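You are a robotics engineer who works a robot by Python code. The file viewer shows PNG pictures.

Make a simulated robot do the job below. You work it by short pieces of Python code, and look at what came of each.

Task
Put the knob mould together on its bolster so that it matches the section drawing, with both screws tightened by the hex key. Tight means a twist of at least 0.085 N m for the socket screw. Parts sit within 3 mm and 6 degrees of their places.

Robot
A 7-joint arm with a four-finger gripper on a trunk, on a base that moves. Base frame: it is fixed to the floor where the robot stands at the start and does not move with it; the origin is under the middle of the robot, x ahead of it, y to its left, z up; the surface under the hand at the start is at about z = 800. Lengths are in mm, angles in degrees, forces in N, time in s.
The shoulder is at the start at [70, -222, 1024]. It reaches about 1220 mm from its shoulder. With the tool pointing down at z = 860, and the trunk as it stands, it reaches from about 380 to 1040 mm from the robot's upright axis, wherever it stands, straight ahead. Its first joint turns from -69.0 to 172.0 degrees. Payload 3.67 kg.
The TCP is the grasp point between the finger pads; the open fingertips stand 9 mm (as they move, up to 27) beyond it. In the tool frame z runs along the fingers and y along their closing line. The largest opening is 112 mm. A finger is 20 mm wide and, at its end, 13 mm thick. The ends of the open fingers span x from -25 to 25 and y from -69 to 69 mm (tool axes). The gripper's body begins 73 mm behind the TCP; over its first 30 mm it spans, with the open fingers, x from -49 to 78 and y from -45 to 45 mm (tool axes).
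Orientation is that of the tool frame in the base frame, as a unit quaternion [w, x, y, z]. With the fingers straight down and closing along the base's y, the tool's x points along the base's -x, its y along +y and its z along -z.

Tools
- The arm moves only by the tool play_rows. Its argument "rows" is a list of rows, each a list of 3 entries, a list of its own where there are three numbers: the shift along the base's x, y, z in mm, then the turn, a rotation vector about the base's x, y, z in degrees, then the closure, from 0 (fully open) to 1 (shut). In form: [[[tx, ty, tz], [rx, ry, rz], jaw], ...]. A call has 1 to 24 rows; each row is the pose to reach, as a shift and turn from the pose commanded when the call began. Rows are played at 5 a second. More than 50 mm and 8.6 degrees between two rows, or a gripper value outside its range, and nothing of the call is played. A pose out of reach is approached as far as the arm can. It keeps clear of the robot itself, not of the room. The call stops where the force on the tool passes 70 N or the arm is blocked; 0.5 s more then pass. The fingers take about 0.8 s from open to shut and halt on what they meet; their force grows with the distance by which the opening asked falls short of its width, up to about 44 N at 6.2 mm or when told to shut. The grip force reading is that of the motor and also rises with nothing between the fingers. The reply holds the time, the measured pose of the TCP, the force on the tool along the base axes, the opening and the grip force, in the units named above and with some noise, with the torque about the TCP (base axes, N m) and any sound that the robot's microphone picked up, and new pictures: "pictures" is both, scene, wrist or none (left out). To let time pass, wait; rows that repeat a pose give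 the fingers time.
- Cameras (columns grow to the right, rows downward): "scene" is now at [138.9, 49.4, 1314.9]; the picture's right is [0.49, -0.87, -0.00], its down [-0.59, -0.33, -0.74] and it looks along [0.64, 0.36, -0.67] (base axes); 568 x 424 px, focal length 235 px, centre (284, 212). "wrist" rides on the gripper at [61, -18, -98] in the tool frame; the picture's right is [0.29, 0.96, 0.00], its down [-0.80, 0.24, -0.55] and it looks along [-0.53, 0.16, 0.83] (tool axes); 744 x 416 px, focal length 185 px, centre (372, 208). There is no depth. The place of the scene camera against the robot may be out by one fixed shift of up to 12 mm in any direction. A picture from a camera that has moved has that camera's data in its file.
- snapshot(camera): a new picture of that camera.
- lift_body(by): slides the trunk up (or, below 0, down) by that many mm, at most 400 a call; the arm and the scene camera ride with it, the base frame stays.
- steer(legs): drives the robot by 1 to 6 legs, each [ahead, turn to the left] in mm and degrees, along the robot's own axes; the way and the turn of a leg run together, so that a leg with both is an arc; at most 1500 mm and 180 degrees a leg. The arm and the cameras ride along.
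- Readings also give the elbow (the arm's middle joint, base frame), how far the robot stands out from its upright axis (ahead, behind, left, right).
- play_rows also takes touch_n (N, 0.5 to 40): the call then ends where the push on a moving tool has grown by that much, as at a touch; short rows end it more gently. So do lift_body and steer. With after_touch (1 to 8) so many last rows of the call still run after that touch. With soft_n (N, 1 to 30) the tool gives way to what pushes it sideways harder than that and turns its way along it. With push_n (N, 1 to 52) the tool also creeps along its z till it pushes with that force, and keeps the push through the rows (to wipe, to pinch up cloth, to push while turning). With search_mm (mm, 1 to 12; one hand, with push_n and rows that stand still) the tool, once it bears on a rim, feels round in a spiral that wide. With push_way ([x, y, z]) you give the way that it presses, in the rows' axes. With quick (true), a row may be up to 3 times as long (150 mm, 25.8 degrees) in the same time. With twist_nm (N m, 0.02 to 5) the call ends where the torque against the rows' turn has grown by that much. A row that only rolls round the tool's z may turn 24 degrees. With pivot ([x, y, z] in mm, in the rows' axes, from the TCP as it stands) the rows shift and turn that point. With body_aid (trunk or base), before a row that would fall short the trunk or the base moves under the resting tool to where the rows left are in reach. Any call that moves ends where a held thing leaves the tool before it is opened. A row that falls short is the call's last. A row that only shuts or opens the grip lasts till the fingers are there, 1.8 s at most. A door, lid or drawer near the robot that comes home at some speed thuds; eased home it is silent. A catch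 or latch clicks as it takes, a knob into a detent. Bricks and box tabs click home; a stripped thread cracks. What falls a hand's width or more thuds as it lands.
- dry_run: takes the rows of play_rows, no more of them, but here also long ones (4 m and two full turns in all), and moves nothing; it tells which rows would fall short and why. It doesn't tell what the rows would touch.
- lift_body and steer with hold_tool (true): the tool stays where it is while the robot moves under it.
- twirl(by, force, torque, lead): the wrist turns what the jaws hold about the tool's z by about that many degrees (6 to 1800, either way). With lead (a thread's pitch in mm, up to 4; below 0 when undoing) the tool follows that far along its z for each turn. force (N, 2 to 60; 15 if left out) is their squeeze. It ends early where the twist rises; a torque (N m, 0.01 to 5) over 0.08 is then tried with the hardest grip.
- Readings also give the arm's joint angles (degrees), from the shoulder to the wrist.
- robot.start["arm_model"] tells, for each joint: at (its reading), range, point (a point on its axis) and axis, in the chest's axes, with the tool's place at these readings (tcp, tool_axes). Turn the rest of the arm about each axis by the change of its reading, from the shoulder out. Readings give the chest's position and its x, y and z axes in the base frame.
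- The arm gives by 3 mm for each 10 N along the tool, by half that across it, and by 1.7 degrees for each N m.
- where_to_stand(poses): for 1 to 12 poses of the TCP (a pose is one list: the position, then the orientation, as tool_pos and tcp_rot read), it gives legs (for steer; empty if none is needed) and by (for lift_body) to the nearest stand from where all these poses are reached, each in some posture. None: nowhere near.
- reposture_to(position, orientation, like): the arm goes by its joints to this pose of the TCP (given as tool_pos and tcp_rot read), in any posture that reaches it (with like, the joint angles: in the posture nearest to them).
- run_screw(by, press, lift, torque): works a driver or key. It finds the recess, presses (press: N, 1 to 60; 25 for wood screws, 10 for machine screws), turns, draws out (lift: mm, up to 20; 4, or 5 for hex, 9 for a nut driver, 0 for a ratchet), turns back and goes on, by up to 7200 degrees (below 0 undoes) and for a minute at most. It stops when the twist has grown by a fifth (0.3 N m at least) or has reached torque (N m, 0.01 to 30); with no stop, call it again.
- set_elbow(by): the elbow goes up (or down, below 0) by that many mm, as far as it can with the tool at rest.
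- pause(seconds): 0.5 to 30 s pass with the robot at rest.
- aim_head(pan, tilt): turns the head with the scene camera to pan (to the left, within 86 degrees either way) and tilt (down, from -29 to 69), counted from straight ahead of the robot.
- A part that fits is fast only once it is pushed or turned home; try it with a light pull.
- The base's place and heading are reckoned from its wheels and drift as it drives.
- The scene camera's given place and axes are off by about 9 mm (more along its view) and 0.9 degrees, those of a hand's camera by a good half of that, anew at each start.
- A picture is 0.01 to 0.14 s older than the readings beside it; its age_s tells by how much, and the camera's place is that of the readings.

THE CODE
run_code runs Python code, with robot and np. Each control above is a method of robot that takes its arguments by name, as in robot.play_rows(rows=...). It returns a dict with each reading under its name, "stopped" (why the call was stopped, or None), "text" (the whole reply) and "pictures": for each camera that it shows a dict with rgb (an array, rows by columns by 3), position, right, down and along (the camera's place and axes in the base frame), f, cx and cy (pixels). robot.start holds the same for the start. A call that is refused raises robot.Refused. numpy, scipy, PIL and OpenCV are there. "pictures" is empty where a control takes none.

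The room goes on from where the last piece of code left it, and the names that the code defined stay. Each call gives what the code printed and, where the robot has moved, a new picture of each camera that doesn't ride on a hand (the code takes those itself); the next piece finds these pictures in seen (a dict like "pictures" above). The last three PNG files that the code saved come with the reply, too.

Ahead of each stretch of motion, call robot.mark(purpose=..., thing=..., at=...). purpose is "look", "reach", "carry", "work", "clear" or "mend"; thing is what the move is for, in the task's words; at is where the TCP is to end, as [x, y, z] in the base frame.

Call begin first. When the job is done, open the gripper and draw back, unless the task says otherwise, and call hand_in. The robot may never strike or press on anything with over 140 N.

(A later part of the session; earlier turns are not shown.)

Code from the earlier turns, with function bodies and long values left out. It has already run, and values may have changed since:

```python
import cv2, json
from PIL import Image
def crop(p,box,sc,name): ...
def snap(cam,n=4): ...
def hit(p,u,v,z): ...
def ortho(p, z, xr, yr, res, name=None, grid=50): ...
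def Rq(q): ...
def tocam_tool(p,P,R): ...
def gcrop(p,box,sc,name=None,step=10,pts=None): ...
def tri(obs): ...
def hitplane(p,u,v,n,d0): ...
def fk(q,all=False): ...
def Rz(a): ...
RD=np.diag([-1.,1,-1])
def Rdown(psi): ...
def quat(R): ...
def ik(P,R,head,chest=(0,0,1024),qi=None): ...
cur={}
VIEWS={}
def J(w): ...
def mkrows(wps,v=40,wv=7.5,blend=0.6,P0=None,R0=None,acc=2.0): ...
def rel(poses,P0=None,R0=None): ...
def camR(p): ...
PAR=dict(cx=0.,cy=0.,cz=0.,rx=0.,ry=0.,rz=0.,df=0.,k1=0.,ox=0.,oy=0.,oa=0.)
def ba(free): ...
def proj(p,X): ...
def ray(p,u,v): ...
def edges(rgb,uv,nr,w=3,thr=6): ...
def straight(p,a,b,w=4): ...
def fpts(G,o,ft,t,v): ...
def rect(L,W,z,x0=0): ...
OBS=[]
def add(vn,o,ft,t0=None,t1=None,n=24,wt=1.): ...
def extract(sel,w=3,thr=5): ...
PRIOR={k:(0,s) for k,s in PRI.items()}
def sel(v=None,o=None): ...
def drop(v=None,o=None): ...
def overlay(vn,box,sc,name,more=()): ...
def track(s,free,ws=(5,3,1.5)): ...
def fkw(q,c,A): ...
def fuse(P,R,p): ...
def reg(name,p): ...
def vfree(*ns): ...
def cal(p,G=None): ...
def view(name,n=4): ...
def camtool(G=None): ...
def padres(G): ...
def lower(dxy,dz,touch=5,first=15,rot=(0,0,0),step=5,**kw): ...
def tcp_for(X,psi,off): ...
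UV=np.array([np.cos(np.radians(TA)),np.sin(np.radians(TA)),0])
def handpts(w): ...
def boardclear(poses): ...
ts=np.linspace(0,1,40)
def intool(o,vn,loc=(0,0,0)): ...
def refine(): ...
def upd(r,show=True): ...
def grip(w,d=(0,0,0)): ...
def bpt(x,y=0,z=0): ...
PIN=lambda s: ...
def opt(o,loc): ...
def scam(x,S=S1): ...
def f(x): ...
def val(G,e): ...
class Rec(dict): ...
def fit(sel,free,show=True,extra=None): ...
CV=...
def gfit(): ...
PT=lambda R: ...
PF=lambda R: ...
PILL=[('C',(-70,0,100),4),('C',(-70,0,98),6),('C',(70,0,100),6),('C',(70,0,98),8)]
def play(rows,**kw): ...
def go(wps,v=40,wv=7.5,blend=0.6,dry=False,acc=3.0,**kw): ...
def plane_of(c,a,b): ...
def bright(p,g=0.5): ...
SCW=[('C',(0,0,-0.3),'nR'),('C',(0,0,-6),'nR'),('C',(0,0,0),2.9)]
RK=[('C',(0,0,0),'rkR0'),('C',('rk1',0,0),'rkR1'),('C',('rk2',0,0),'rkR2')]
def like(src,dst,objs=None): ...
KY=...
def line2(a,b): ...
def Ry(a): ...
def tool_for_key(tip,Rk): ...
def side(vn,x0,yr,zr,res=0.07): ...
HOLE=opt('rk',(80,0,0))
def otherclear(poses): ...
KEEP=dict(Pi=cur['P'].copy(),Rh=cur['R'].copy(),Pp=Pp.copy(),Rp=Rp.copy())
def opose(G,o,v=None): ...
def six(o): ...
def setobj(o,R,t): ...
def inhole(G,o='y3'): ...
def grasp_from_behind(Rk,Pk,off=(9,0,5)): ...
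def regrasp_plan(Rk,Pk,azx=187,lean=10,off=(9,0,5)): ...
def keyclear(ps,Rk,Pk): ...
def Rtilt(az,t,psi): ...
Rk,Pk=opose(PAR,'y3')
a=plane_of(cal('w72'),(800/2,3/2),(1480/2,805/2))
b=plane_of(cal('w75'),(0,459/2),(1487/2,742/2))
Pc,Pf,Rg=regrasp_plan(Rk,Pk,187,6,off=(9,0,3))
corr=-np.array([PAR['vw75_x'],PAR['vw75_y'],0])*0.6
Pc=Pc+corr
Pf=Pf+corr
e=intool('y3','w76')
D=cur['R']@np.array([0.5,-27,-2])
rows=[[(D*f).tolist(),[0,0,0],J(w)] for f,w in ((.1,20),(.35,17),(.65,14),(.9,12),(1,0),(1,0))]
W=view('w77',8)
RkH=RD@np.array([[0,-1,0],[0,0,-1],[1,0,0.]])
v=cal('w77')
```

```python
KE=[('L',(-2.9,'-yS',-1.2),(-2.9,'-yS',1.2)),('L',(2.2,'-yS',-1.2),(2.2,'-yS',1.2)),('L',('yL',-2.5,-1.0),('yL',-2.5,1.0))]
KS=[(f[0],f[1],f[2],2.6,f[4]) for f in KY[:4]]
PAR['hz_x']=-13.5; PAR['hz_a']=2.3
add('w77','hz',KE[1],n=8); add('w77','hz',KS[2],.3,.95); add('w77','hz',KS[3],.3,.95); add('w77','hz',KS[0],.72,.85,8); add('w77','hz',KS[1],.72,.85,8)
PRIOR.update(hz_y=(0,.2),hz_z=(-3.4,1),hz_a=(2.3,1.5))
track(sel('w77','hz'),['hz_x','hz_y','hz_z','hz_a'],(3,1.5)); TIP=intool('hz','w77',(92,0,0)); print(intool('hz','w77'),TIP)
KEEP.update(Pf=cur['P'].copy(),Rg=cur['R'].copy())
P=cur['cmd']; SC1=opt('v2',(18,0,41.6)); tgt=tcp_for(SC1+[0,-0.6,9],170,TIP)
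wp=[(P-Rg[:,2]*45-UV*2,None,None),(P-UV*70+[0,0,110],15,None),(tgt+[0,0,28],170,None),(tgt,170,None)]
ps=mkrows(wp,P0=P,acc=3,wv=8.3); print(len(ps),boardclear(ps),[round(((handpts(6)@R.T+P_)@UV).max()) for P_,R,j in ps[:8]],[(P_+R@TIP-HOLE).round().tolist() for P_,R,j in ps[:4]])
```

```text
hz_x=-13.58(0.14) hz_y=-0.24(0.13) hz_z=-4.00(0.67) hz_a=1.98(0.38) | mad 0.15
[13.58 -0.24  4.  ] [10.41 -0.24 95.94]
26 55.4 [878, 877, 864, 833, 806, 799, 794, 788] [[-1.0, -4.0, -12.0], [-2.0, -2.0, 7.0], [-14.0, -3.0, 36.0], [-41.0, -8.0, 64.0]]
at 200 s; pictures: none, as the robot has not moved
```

```python
tgt=tcp_for(SC1+[0,-0.6,9],160,TIP)
wp=[(P-Rg[:,2]*45-UV*2,None,None),(P-UV*70+[0,0,110],22,None),(tgt+[0,0,28],160,None),(tgt,160,None)]
print(len(mkrows(wp,P0=P,acc=3,wv=8.3)))
robot.mark(purpose='carry',thing='hex key',at=tgt.tolist())
go(wp,wv=8.3)
W=view('w78',8); v=cal('w78')
def mouldobs(vn,w=6):
    # adds the visible stretches of the cavity plate's top edges and the pillar tops
    v=cal(vn); Wt=camtool(); m=np.zeros((416,744),np.uint8); o=w/2
    for pts in ([(x,y,z) for x in (-26,27) for y in (-o-15,o+15) for z in (-20,28)],[(x,y,z) for x in (-30,31) for y in (-o-25,o+25) for z in (-15,-40)]+[(x,y,-70) for x in (-35,35) for y in (-48,48)],[(x,y,z) for x in (10,50) for y in (-5,5) for z in (-2,10)]):
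        cv2.fillConvexPoly(m,cv2.convexHull(proj(Wt,np.array(pts,float)).astype(np.int32)),1)
    m[270:]=1
    cv2.fillConvexPoly(m,cv2.convexHull(proj(v,np.array([opt('v2',(x,y,z)) for x in (-30,30) for y in (-15,15) for z in (24,40)])).astype(np.int32)),1)
    for o_,ft in [('v2',f) for f in CV[:4]]+[('b',PILL[0]),('b',PILL[2])]:
        t=np.linspace(.03,.97,40 if ft[0]=='L' else 24); uv=proj(v,fpts(PAR,o_,ft,t,v)).astype(int)
        ok=np.array([3<a<740 and 3<b<412 and not m[b,a] for a,b in uv])
        if ok.sum()>3: OBS.append(dict(v=vn,o=o_,ft=ft,t0=t[ok],wt=1.))
    for k in 'xyz': PRIOR[f'v{vn}_{k}']=(0,1.2)
    for k in 'abc': PRIOR[f'v{vn}_{k}']=(0,.15)
    track(sel(vn,['v2','b']),vfree(vn),(4,2,1.5))
mouldobs('w78')
PAR.update(m1_x=SC1[0],m1_y=SC1[1],m1_z=109.6,m1_a=104)
v=cal('w78')
crop(W,(0,0,744,416),2,'c.png')
gcrop(bright(W,.7),(350,120,410,170),16,'b.png',pts=[proj(v,fpts(PAR,o,f,ts,v)) for o,F in (('m1',SCW[::2]),('hz',KS+KE[1:])) for f in F]); gcrop(bright(W,.55),(350,120,410,170),16,'a.png')
print(opose(PAR,'hz',v)[1]+opose(PAR,'hz',v)[0][:,0]*92-SC1)
```

```text
24
t 204.9 P [517.3, 299.9, 1014.3] psi 159.6 z [ 0.004 -0.003 -1.   ] F [0.2, 0.1, -0.5] T [0.0, 0.01, -0.01] w 5.3 g 41.9 q [131.3, 30.7, 67.2, 114.4, -57.5, -77.6, -55.1] stop: None
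    {"joints allow a turn about the tool's z of": [280.0, -120.0]}
   fused [ 517.3  300.5 1014. ]
   wander [ 0.8 -0.4 -0.6]
   err [ 0.8  -0.36 -0.65] [-0.16 -0.13 -0.44]
vw78_x=0.57(0.31) vw78_y=1.06(0.36) vw78_z=-0.14(0.21) | mad 0.08
[ 1.54575807 -0.1207412   8.23520735]
at 205 s; pictures: scene, c.png, b.png, a.png
```

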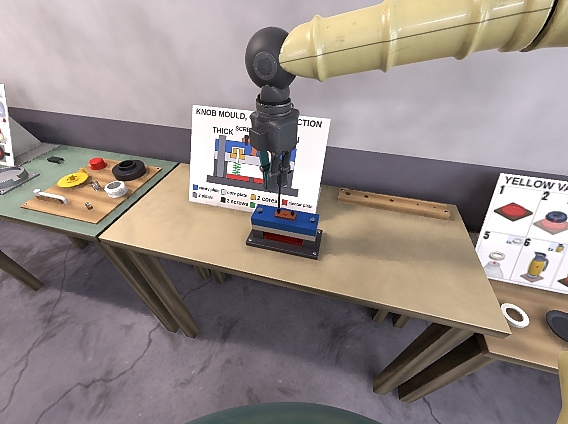

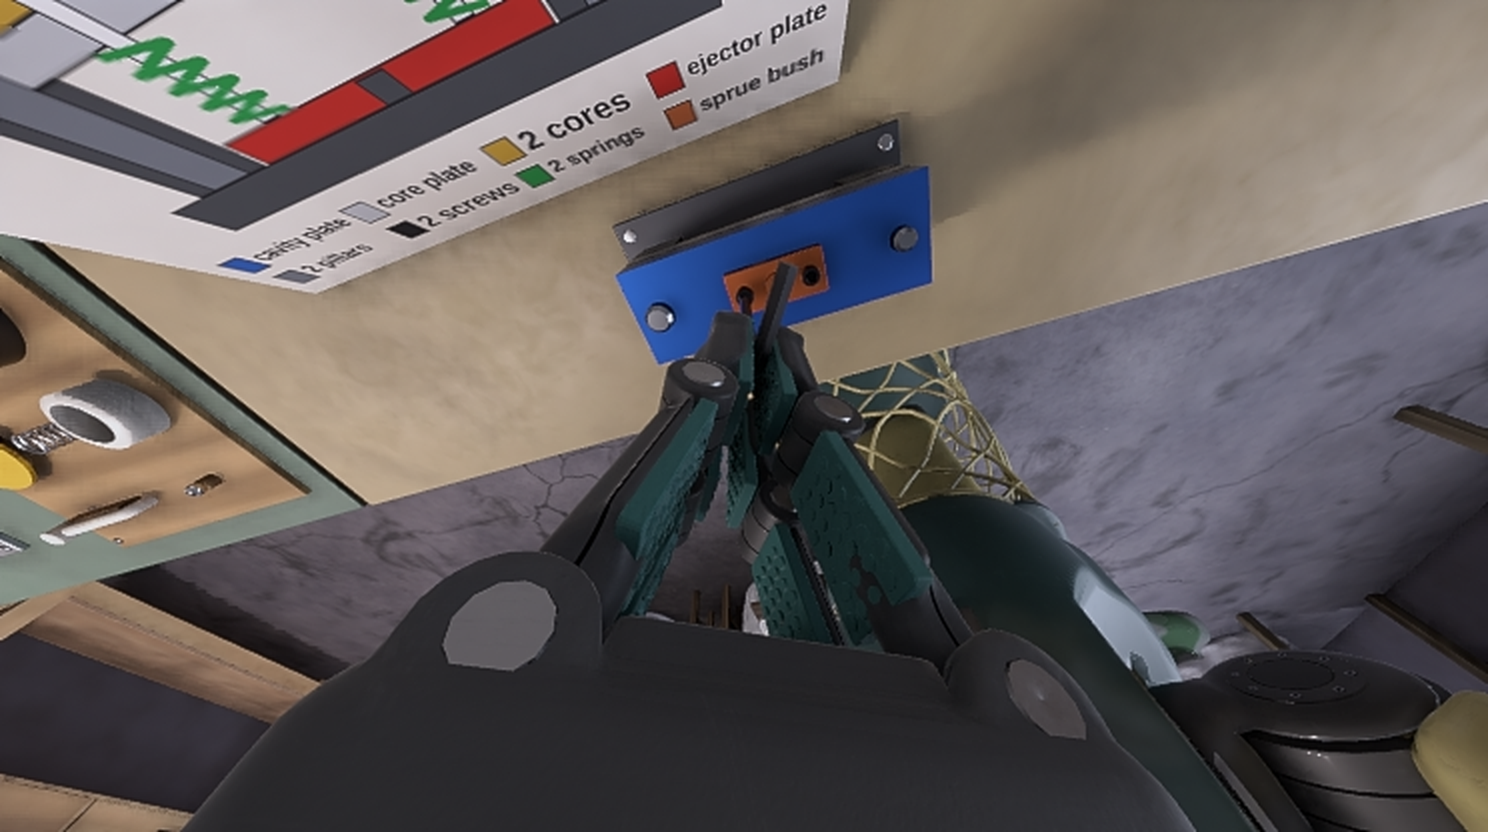

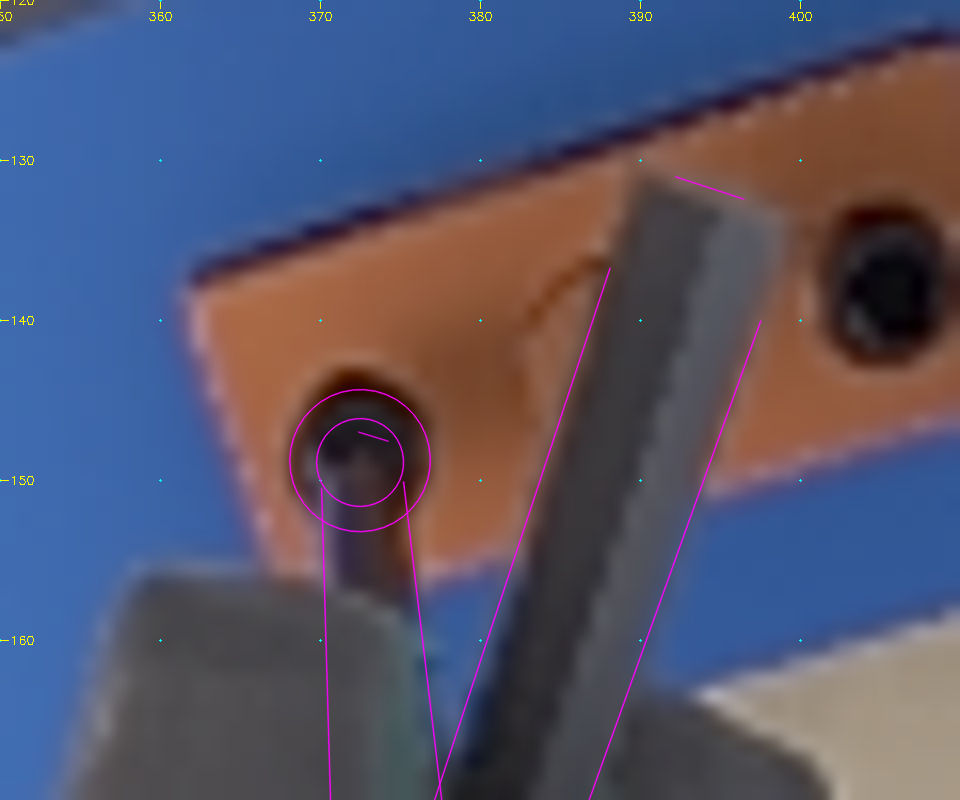

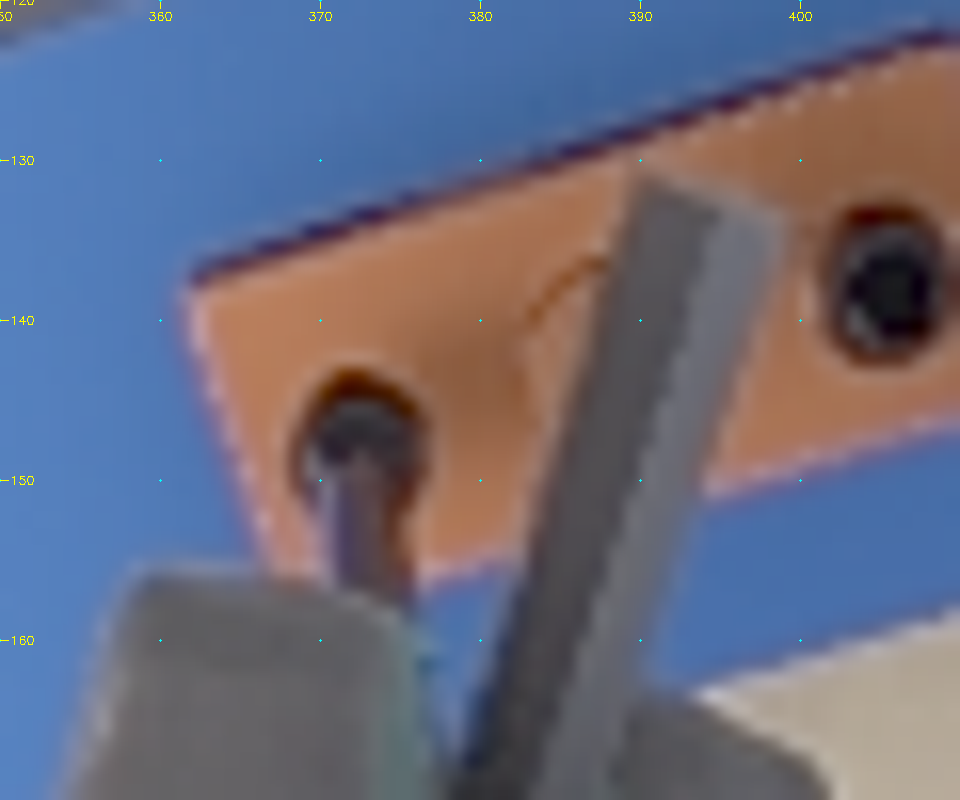

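```python
p=view('w79',4)
Image.fromarray(bright(p,0.7)).resize((1488,832),Image.LANCZOS).save('a.png')
v=cal('w79')
SC1=opt('v2',(18,0,41.6)); SC2=opt('v2',(-18,0,41.6))
tipw=v['P']+v['R']@TIP
print(SC1,SC2,tipw, proj(v,np.array([SC1,SC2,tipw])))
c=proj(v,SC1).astype(int)
gcrop(bright(p,0.7),(c[0]-60,c[1]-50,c[0]+60,c[1]+50),9,'b.png',pts=[proj(v,SC1),proj(v,SC2),proj(v,tipw)])
s=snap('scene',4); Image.fromarray(s['rgb']).resize((1136,848),Image.LANCZOS).save('c.png')
```

```text
[526.39992944 298.15582457 909.73316827] [535.06174051 263.21340008 909.73316827] [527.39066621 296.85375317 918.11515461] [[371.33146429 148.39677671]
 [404.46509844 137.73096832]
 [372.58459509 149.63939778]]
at 205 s; pictures: a.png, b.png, c.png
```

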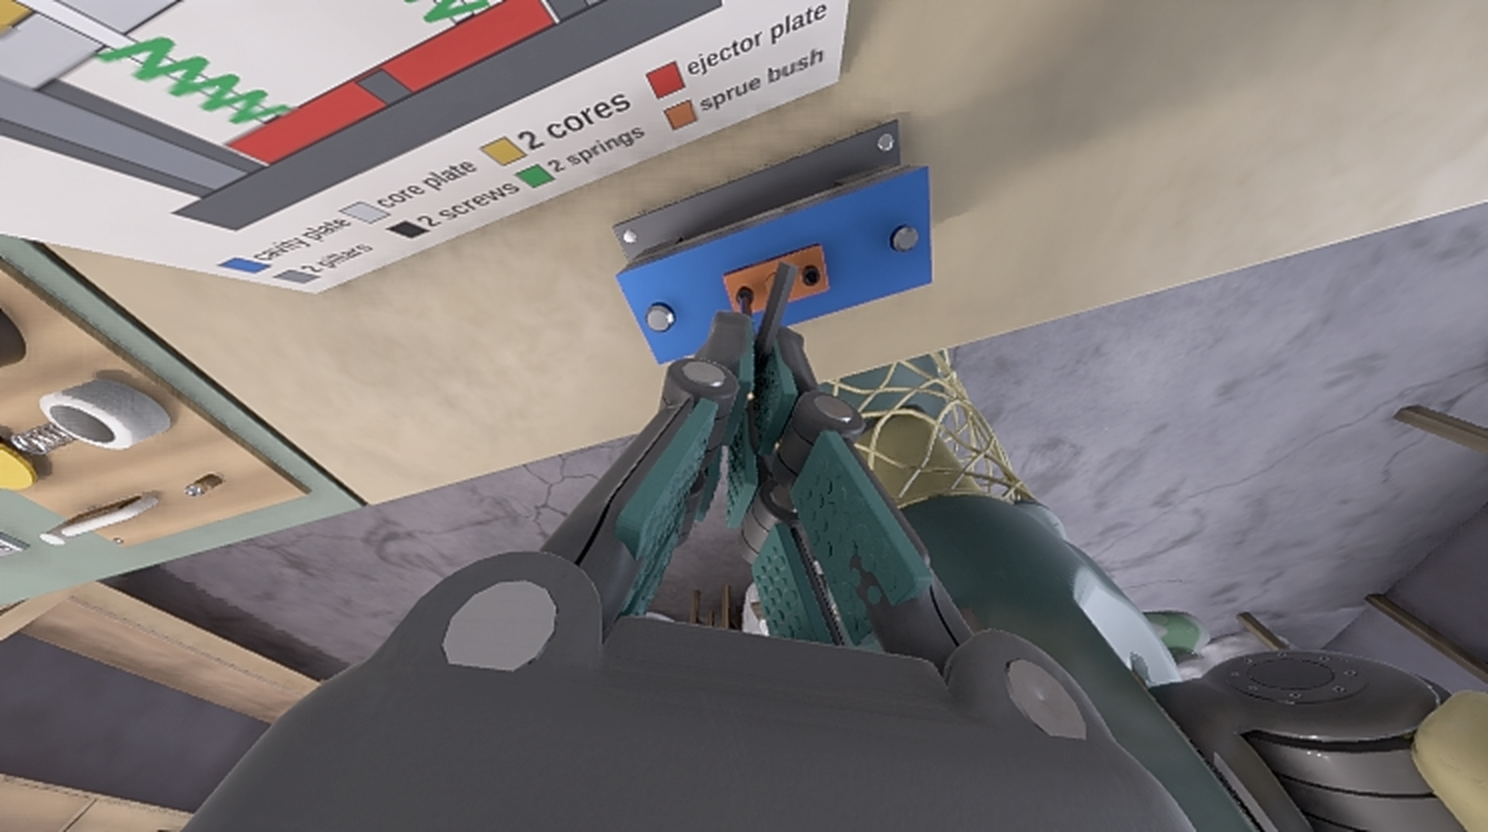

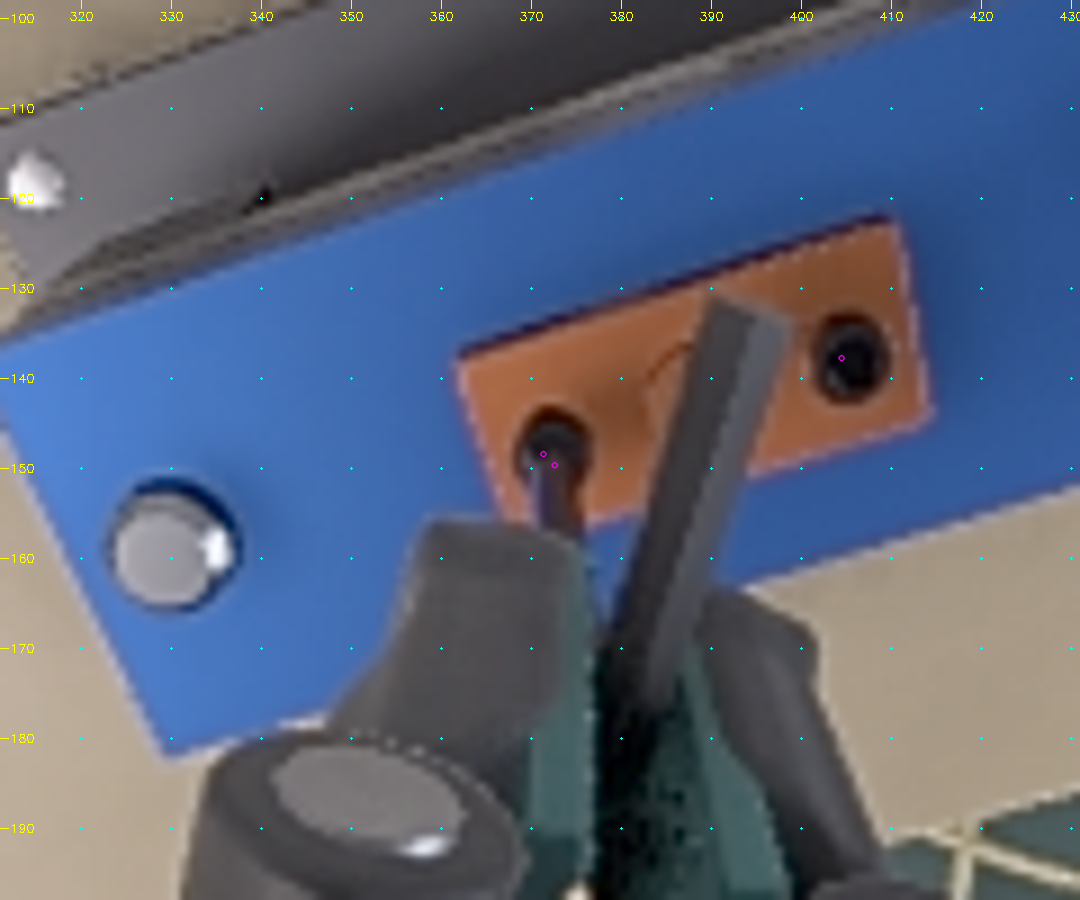

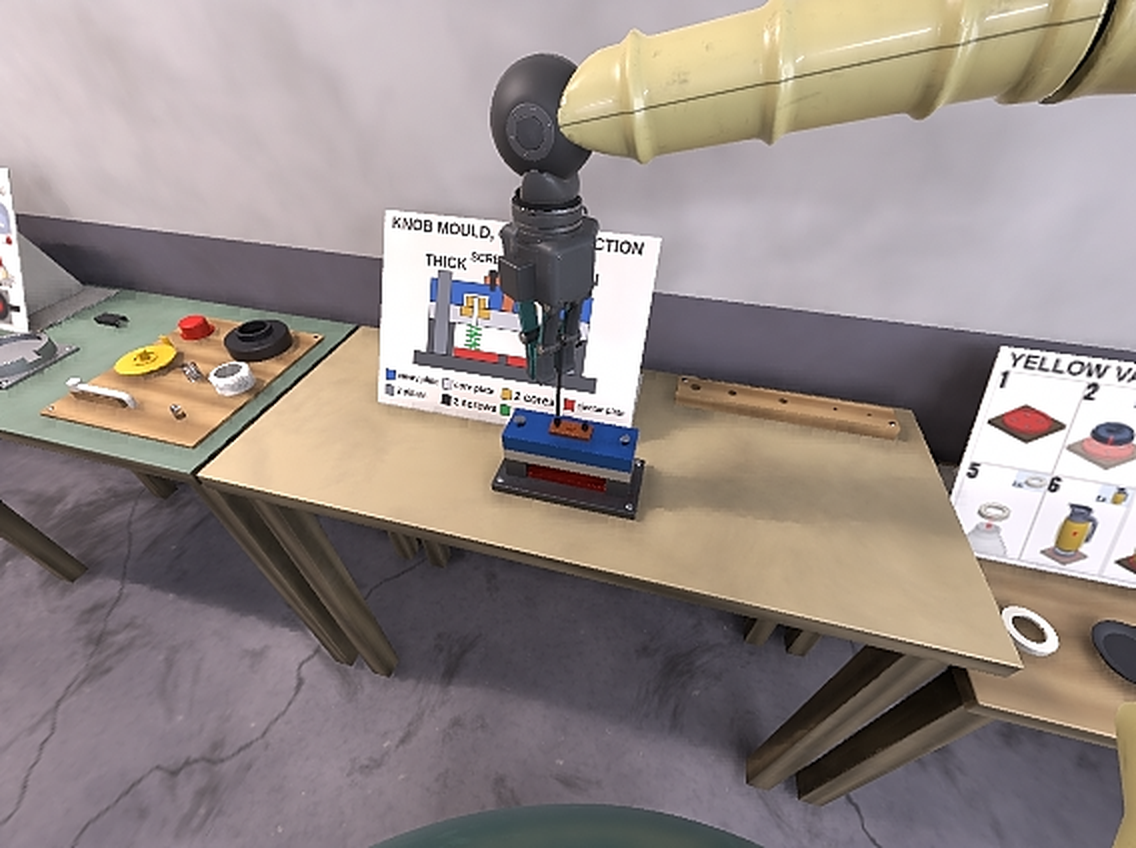

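```python
robot.mark(purpose='work',thing='left screw (with the hex key)',at=[517.0,301.0,1002.0])
r=robot.run_screw(by=400,press=10,lift=5,torque=0.15)
print(r['text'])
upd(r); refine(); cur['cmd']=cur['P'].copy()
p=view('w80',4)
Image.fromarray(bright(p,0.7)).resize((1488,832),Image.LANCZOS).save('a.png')
v=cal('w80'); tipw=v['P']+v['R']@TIP; print(tipw,SC1)
c=proj(v,SC1).astype(int)
gcrop(bright(p,0.7),(311,98,431,198),9,'b.png',pts=[proj(v,SC1),proj(v,SC2),proj(v,tipw)])
s=snap('scene',4); crop(s,(230,140,340,270),8,'c.png')
```

```text
time: 266.5
tool_pos: [525.8, 295.6, 1010.8]
tcp_rot: [0.044, -0.449, 0.892, 0.018]
wrist_force: [0.4, 0.6, -0.7]
torque: [0.01, 0.03, 0.0]
grip_width: 5.3
grasp_force: 42.1
joint angles: [166.1, -3.3, 21.1, 117.0, -3.4, -43.4, 1.8]
elbow: [287.5, -32.2, 1518.6]
trunk travel left (down, up): [-472.0, 368.0]
robot x, y, heading: [-4.0, 1.2, 31.6]
stands out: [651.0, 280.0, 300.0, 300.0]
chest position: [-1.0, -0.9, 1023.1]
chest axes: [[0.8509, 0.5253, -0.0001], [-0.5253, 0.8509, 0.0003], [0.0002, -0.0001, 1.0]]
head pan, tilt: [-3.0, 42.4]
turned: 394.0
t 266.5 P [525.8, 295.6, 1010.8] psi 53.5 z [ 0.062  0.072 -0.995] F [0.4, 0.6, -0.7] T [0.01, 0.03, 0.0] w 5.3 g 42.1 q [166.1, -3.3, 21.1, 117.0, -3.4, -43.4, 1.8] stop: None
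    {'turned': 394.0}
   fused [ 525.5  296.2 1010.8]
[525.38682687 294.67957101 914.30974622] [526.39992944 298.15582457 909.73316827]
at 267 s; pictures: scene, a.png, b.png, c.png
```

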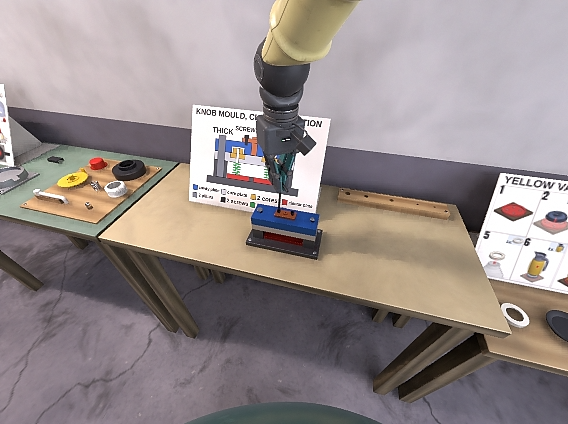

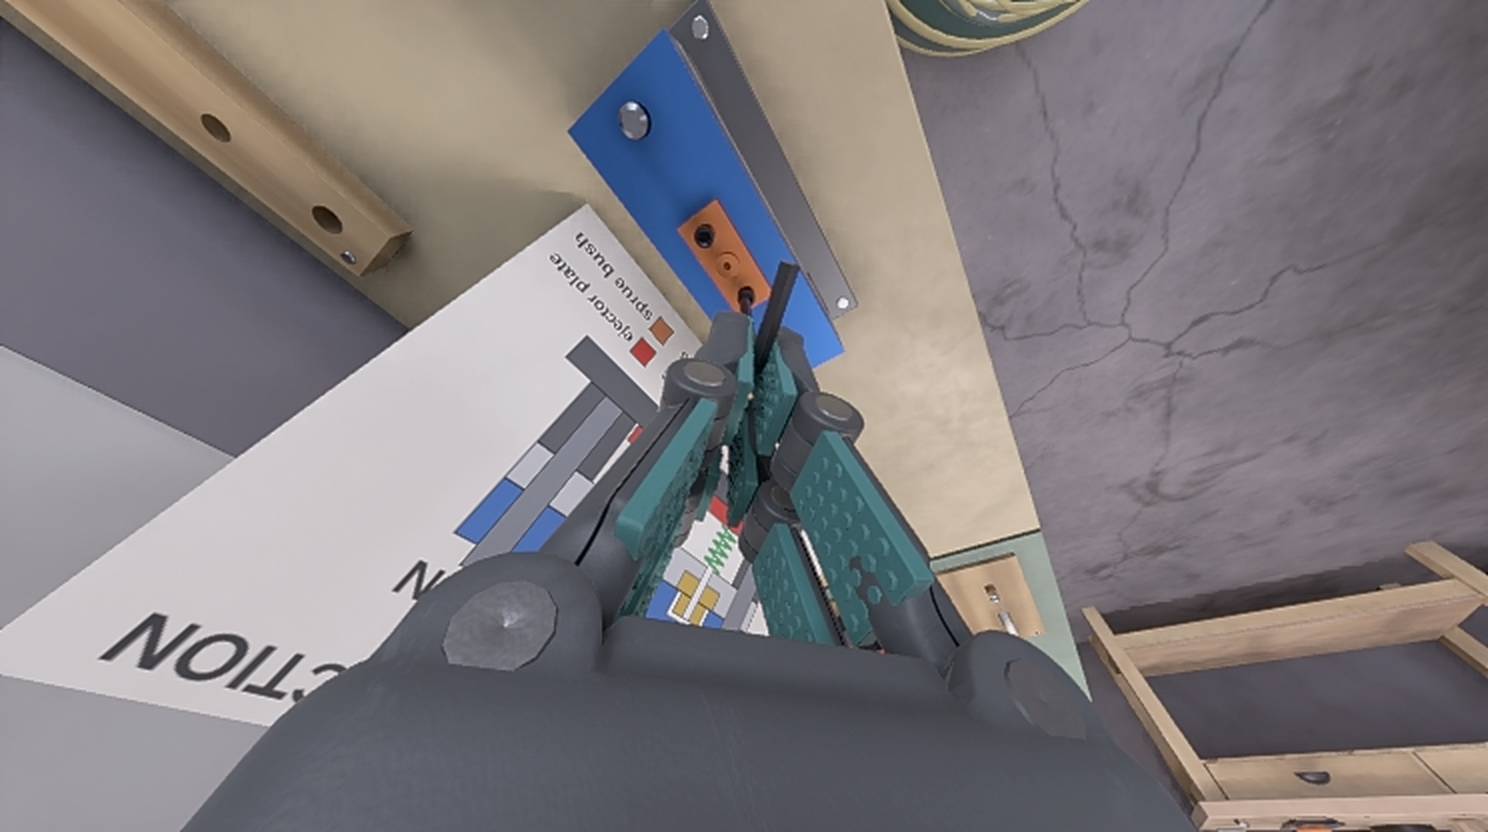

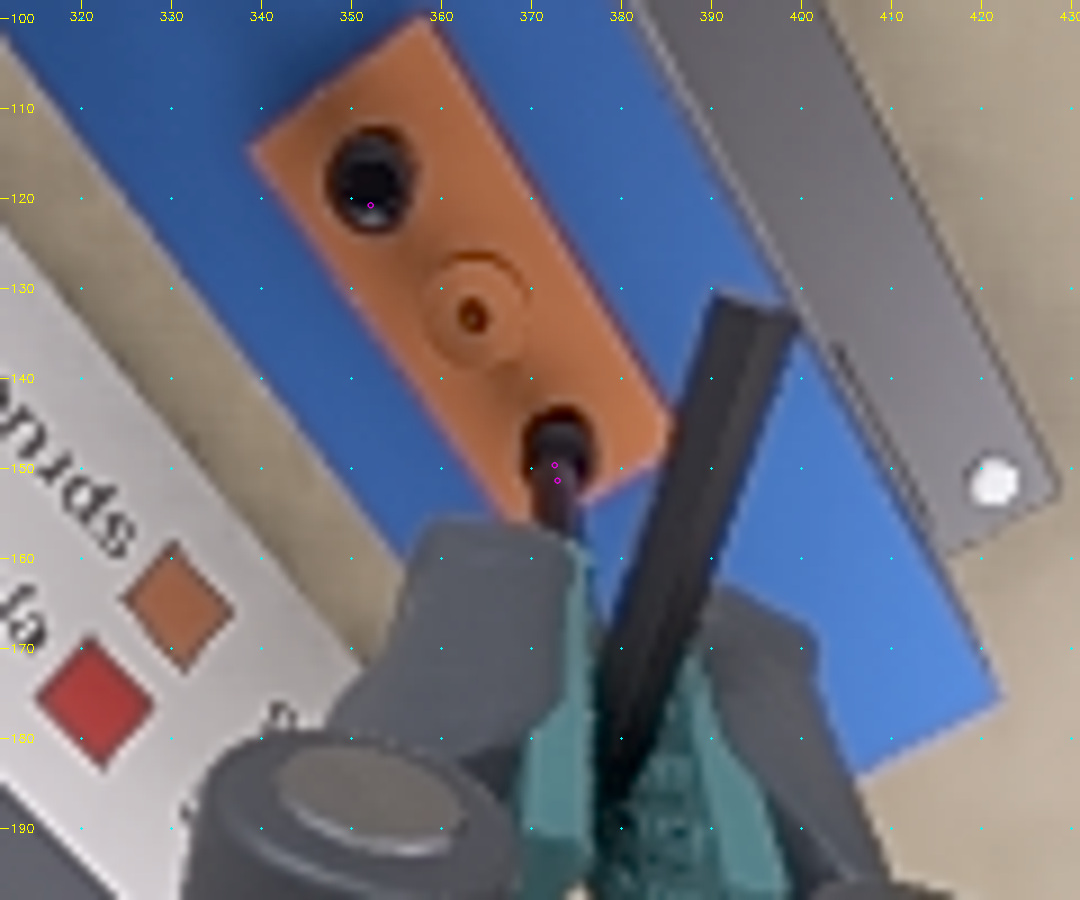

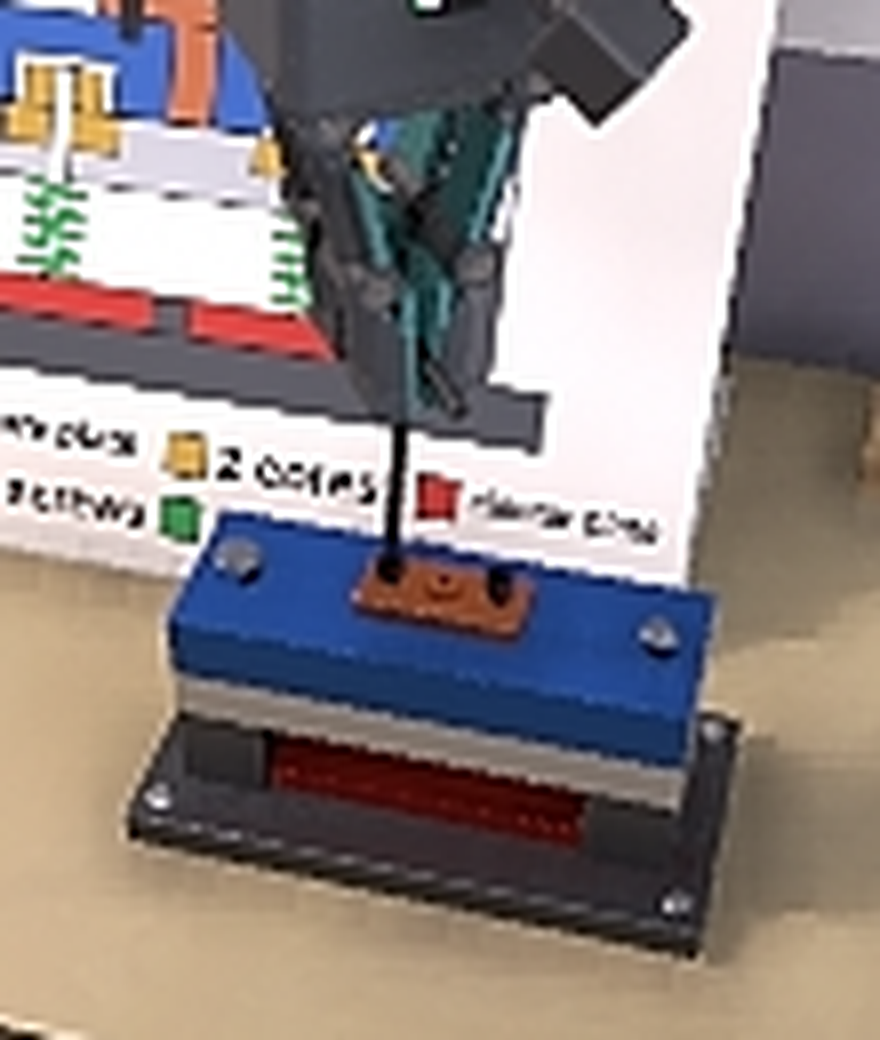

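```python
print([k for k in PAR if k[0]=='n'])
print(PAR['nR'])
p=view('w81',12)
mouldobs('w79'); mouldobs('w81')
for vn in ('w79','w81'):
    v=cal(vn); print(vn,'tip',(v['P']+v['R']@TIP).round(2),'d',(v['P']+v['R']@TIP-SC1).round(2))
ims=[]
for vn in ('w79','w81'):
    v=cal(vn); t=np.linspace(0,1,40)
    row=[]
    for S in (SC1,SC2):
        c=proj(v,S).astype(int)
        L=[proj(v,S+np.c_[PAR['nR']*np.cos(2*np.pi*t),PAR['nR']*np.sin(2*np.pi*t),0*t+dz]) for dz in (0,-6)]+[proj(v,v['P']+v['R']@TIP)]
        row.append(gcrop(bright(v,0.5),(c[0]-12,c[1]-12,c[0]+12,c[1]+12),14,None,step=100))
        row.append(gcrop(bright(v,0.5),(c[0]-12,c[1]-12,c[0]+12,c[1]+12),14,None,step=100,pts=L))
    ims.append(np.hstack(row))
Image.fromarray(np.vstack(ims)).save('a.png')
s=snap('scene',24); SA=s; crop(bright(s,0.7),(268,195,304,225),28,'c.png')
```

```text
['n1_x', 'n1_y', 'n1_z', 'n1_a', 'n2_x', 'n2_y', 'n2_z', 'n2_a', 'nR']
4.6946957960078946
vw79_x=0.56(0.31) vw79_y=1.06(0.36) vw79_z=-0.14(0.21) | mad 0.08
vw81_x=0.85(0.33) vw81_y=1.52(0.34) vw81_z=-0.25(0.30) | mad 0.06
w79 tip [527.95 298.03 917.97] d [ 1.55 -0.12  8.24]
w81 tip [526.34 296.33 914.06] d [-0.06 -1.83  4.32]
at 267 s; pictures: a.png, c.png
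```

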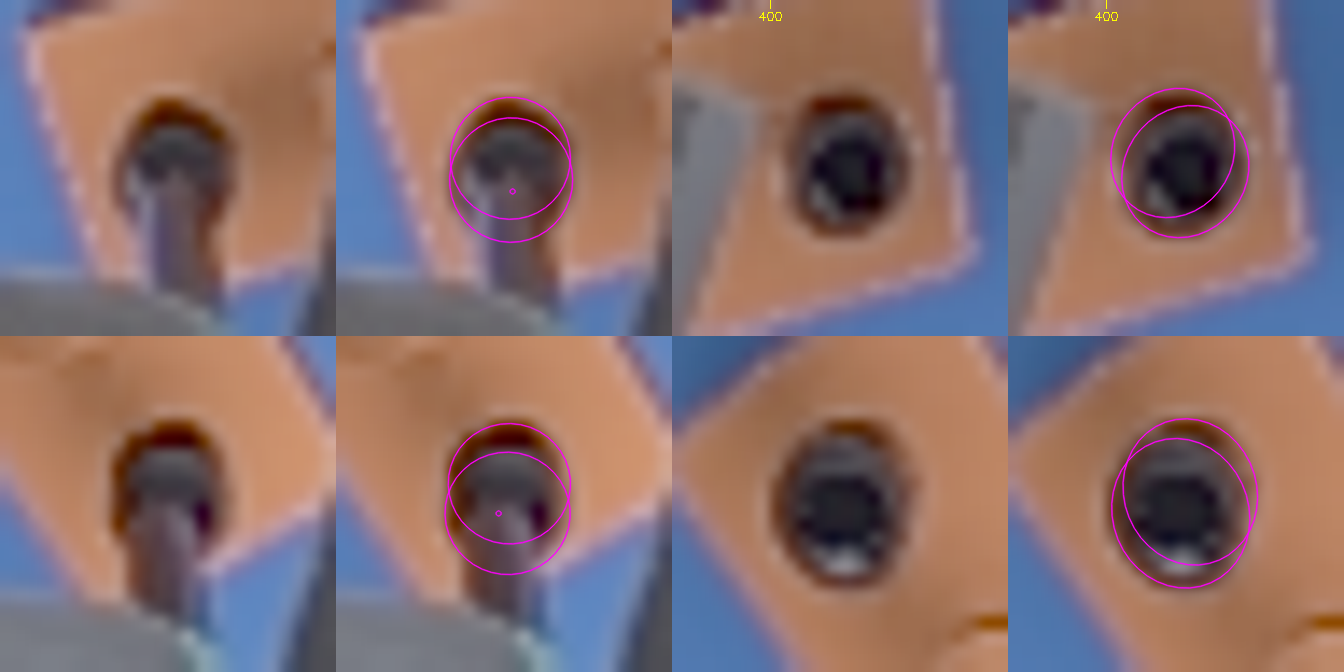

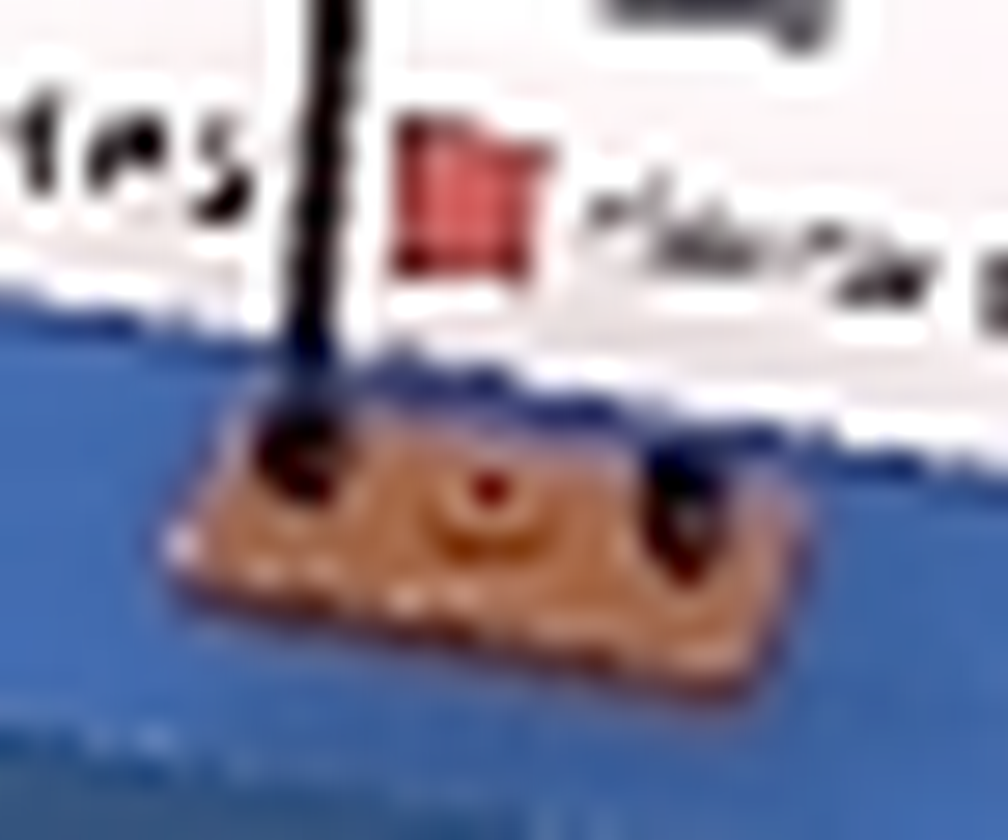

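```python
z0=VIEWS['w79']['R'][:,2]; print('felt tip dir',cur['R'].T@z0*96.4)
print([ (j['range']) for j in robot.start['arm_model']['joints']] if 'joints' in robot.start['arm_model'] else robot.start['arm_model'])
TIP=np.array([9.1,-0.2,95.9])
S1=SC1-np.array([0.7,1.3,0]); 
def keypose(tip,psi): R=Rdown(psi); return (np.array(tip,float)-R@TIP,R,1.0)
poses=[keypose(S1+[0,0,3],a) for a in list(np.linspace(60,238.5,7))+list(np.linspace(208.5,-121.5,12))]
print(robot.dry_run(rows=rel(poses,cur['cmd']))['text'])
```

```text
felt tip dir [ 9.21585506  0.29518436 95.95801625]
{'at': [151.29, -12.75, 29.94, 83.76, -4.53, -65.37, 33.94], 'range': [[-66.0, 170.0], [-23.0, 147.0], [-147.0, 147.0], [2.0, 144.0], [-164.0, 164.0], [-115.0, 115.0], [-172.0, 172.0]], 'point': [[69.8, -136.1, 0.1], [69.8, -221.4, 0.1], [142.9, -187.0, 133.6], [339.2, -88.8, 426.2], [469.2, -4.7, 395.4], [715.3, 161.1, 259.4], [715.3, 161.1, 204.4]], 'axis': [[0.0, -1.0, 0.0001], [0.8772, 0.0, -0.4802], [0.4683, 0.2208, 0.8555], [-0.5296, 0.8452, 0.0718], [0.7539, 0.5079, -0.4167], [0.5587, -0.8294, -0.0001], [0.0001, 0.0001, -1.0]], 'slides': [False, False, False, False, False, False, False], 'tcp': [715.3, 161.1, 37.9], 'tool_axes': [[-1.0, -0.0004, -0.0001], [-0.0004, 1.0, 0.0001], [0.0001, 0.0001, -1.0]]}
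every row is in reach
at 267 s; pictures: scene
```

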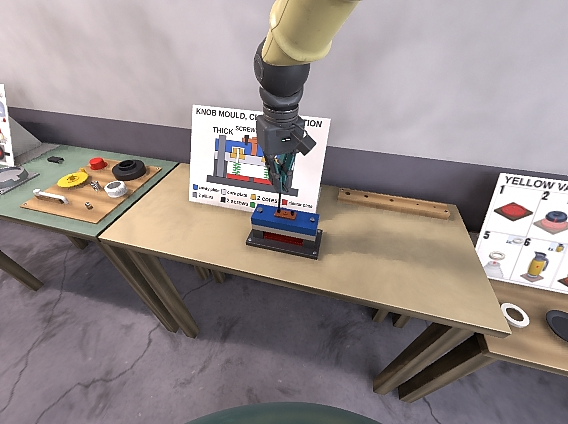

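```python
TIP=np.array([9.2,0.0,95.9])
def tipnow(): return cur['P']+cur['R']@TIP
def psinow(): R=cur['R']; return np.degrees(np.arctan2(-R[1,0],-R[0,0]))
T=np.r_[S1[:2],911.0]
robot.mark(purpose='work',thing='left screw (with the hex key)',at=keypose(T,178)[0].round(1).tolist())
r=go([keypose(T+[0,0,2.5],88),keypose(T+[0,0,2],118),keypose(T+[0,0,1],148),keypose(T,178)],wv=8.3,acc=2)
print('tip',tipnow().round(2),(tipnow()-S1).round(2))
def look(n,S=None,sc=14):
    p=view(n,6); mouldobs(n); v=cal(n); t=np.linspace(0,1,40); tip=v['P']+v['R']@TIP
    print(n,'tip-SC1',(tip-SC1).round(2),'tip-SC2',(tip-SC2).round(2))
    row=[]
    for S in (SC1,SC2):
        c=proj(v,S).astype(int)
        L=[proj(v,S+np.c_[PAR['nR']*np.cos(2*np.pi*t),PAR['nR']*np.sin(2*np.pi*t),0*t+dz]) for dz in (0,-6)]+[proj(v,tip)]
        row.append(gcrop(bright(v,0.5),(c[0]-12,c[1]-12,c[0]+12,c[1]+12),sc,None,step=100))
        row.append(gcrop(bright(v,0.5),(c[0]-12,c[1]-12,c[0]+12,c[1]+12),sc,None,step=100,pts=L))
    a=np.hstack(row); b=gcrop(bright(v,0.7),(300,110,300+24*4*sc//8,195),8,None)
    Image.fromarray(np.vstack([a,b])).save('a.png'); return tip
look('w82')
```

```text
t 270.6 P [516.5, 298.4, 1005.9] psi 178.1 z [ 0. -0. -1.] F [-0.4, 0.3, -0.4] T [-0.03, 0.01, 0.02] w 5.3 g 41.8 q [150.9, 17.8, 42.2, 115.0, -37.8, -59.0, -90.5] stop: None
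    {"joints allow a turn about the tool's z of": [140.0, -100.0]}
   fused [ 517.1  298.1 1006.3]
   wander [ 0.6  0.9 -0.6]
   err [ 0.58  0.95 -0.64] [-0.03  0.01 -0.05]
tip [526.26 297.75 910.36] [0.56 0.9  0.62]
vw82_x=0.62(0.29) vw82_y=1.17(0.34) vw82_z=0.15(0.19) | mad 0.11
w82 tip-SC1 [0.5  0.88 0.78] tip-SC2 [-8.17 35.82  0.78]
at 271 s; pictures: scene, a.png
```

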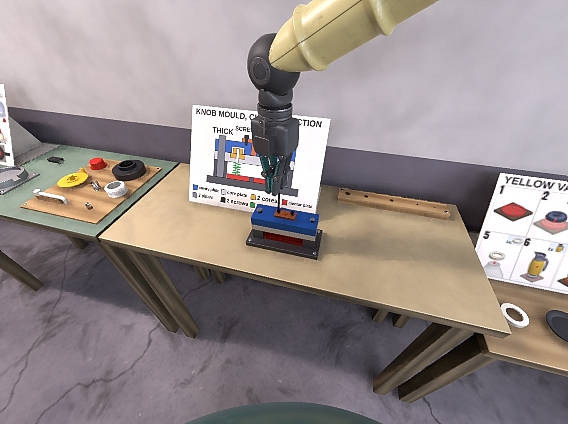

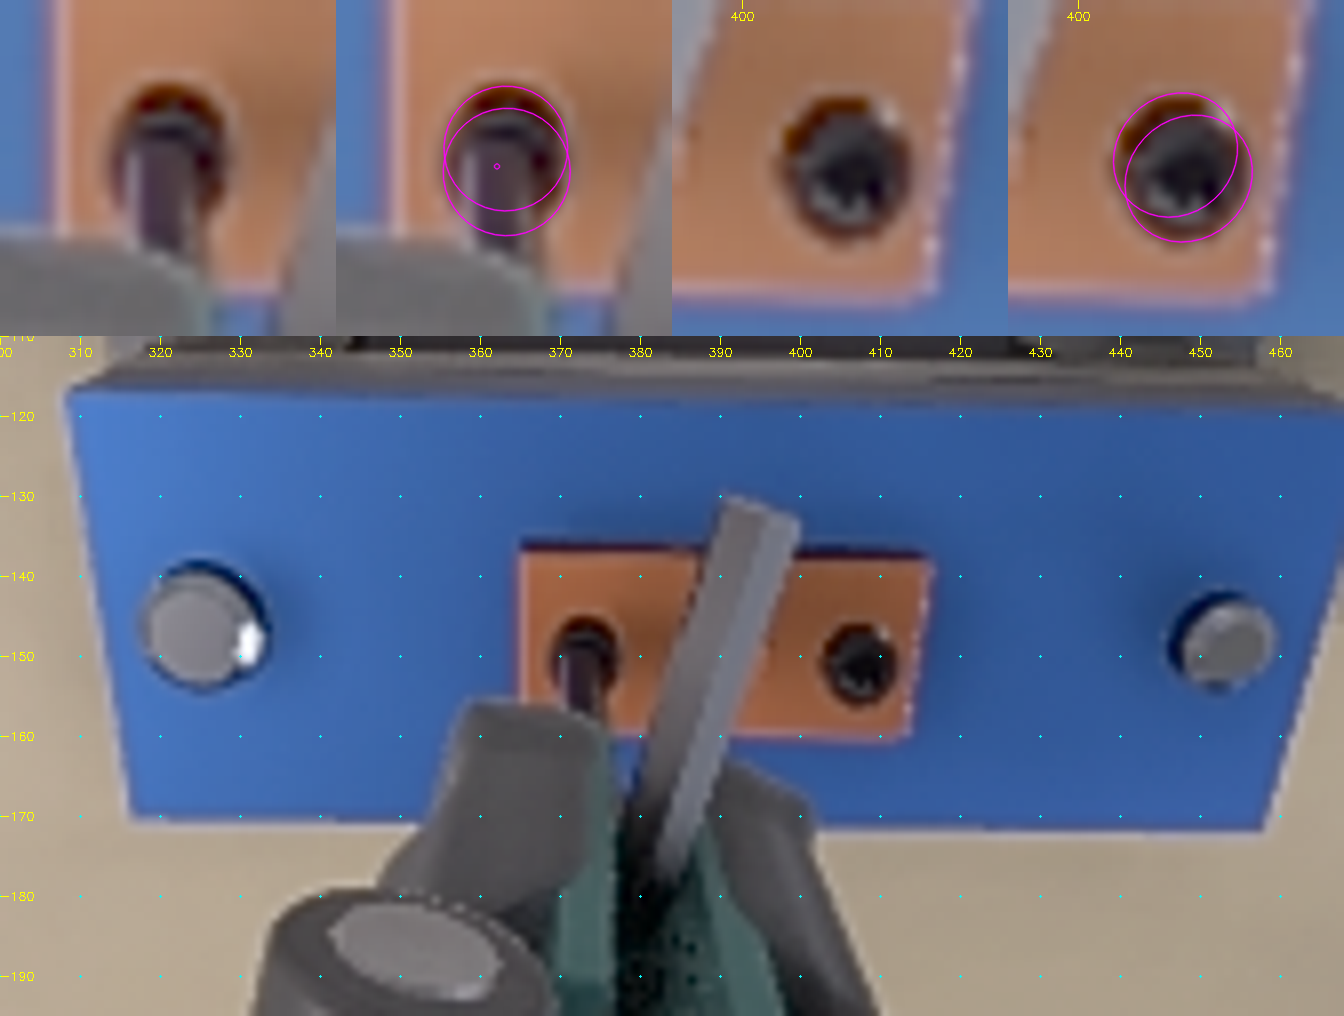

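```python
robot.mark(purpose='work',thing='left screw (with the hex key)',at=(cur['P']+[-0.4,-0.7,-5]).round(1).tolist())
r=lower((-0.4,-0.7),-9,touch=4,first=1,step=1)
def rep(S):
    t=tipnow(); r=cur['r']; F=np.array(r['wrist_force']); Tq=np.array(r['torque']); arm=(t-cur['P'])/1000
    print('tip',t.round(2),'d',(t-S).round(2),'psi %.1f'%psinow(),'F',F,'T about tip',(Tq-np.cross(arm,F)).round(3))
rep(S1); look('w83')
```

```text
t 271.7 P [515.5, 296.0, 1004.6] psi 177.9 z [ 0.002 -0.    -1.   ] F [0.4, -0.4, -0.3] T [0.04, -0.03, -0.01] w 5.3 g 42.0 q [151.0, 17.8, 42.0, 115.3, -37.9, -58.7, -90.3] stop: stopped in row 3: the force on the tool changed by as much as was asked; the commanded pose now lies on the row's line, as far along as the tool got
    {"joints allow a turn about the tool's z of": [150.0, -100.0]}
   fused [ 516.3  296.5 1003.7]
   wander [ 0.1 -0.1  0. ]
tip [525.63 296.12 907.82] d [-0.07 -0.74 -1.92] psi 177.9 F [ 0.4 -0.4 -0.3] T about tip [ 0.078  0.006 -0.006]
vw83_x=0.57(0.28) vw83_y=1.80(0.34) vw83_z=0.43(0.19) | mad 0.11
w83 tip-SC1 [-0.21 -0.11 -1.48] tip-SC2 [-8.87 34.83 -1.48]
at 272 s; pictures: scene, a.png
```

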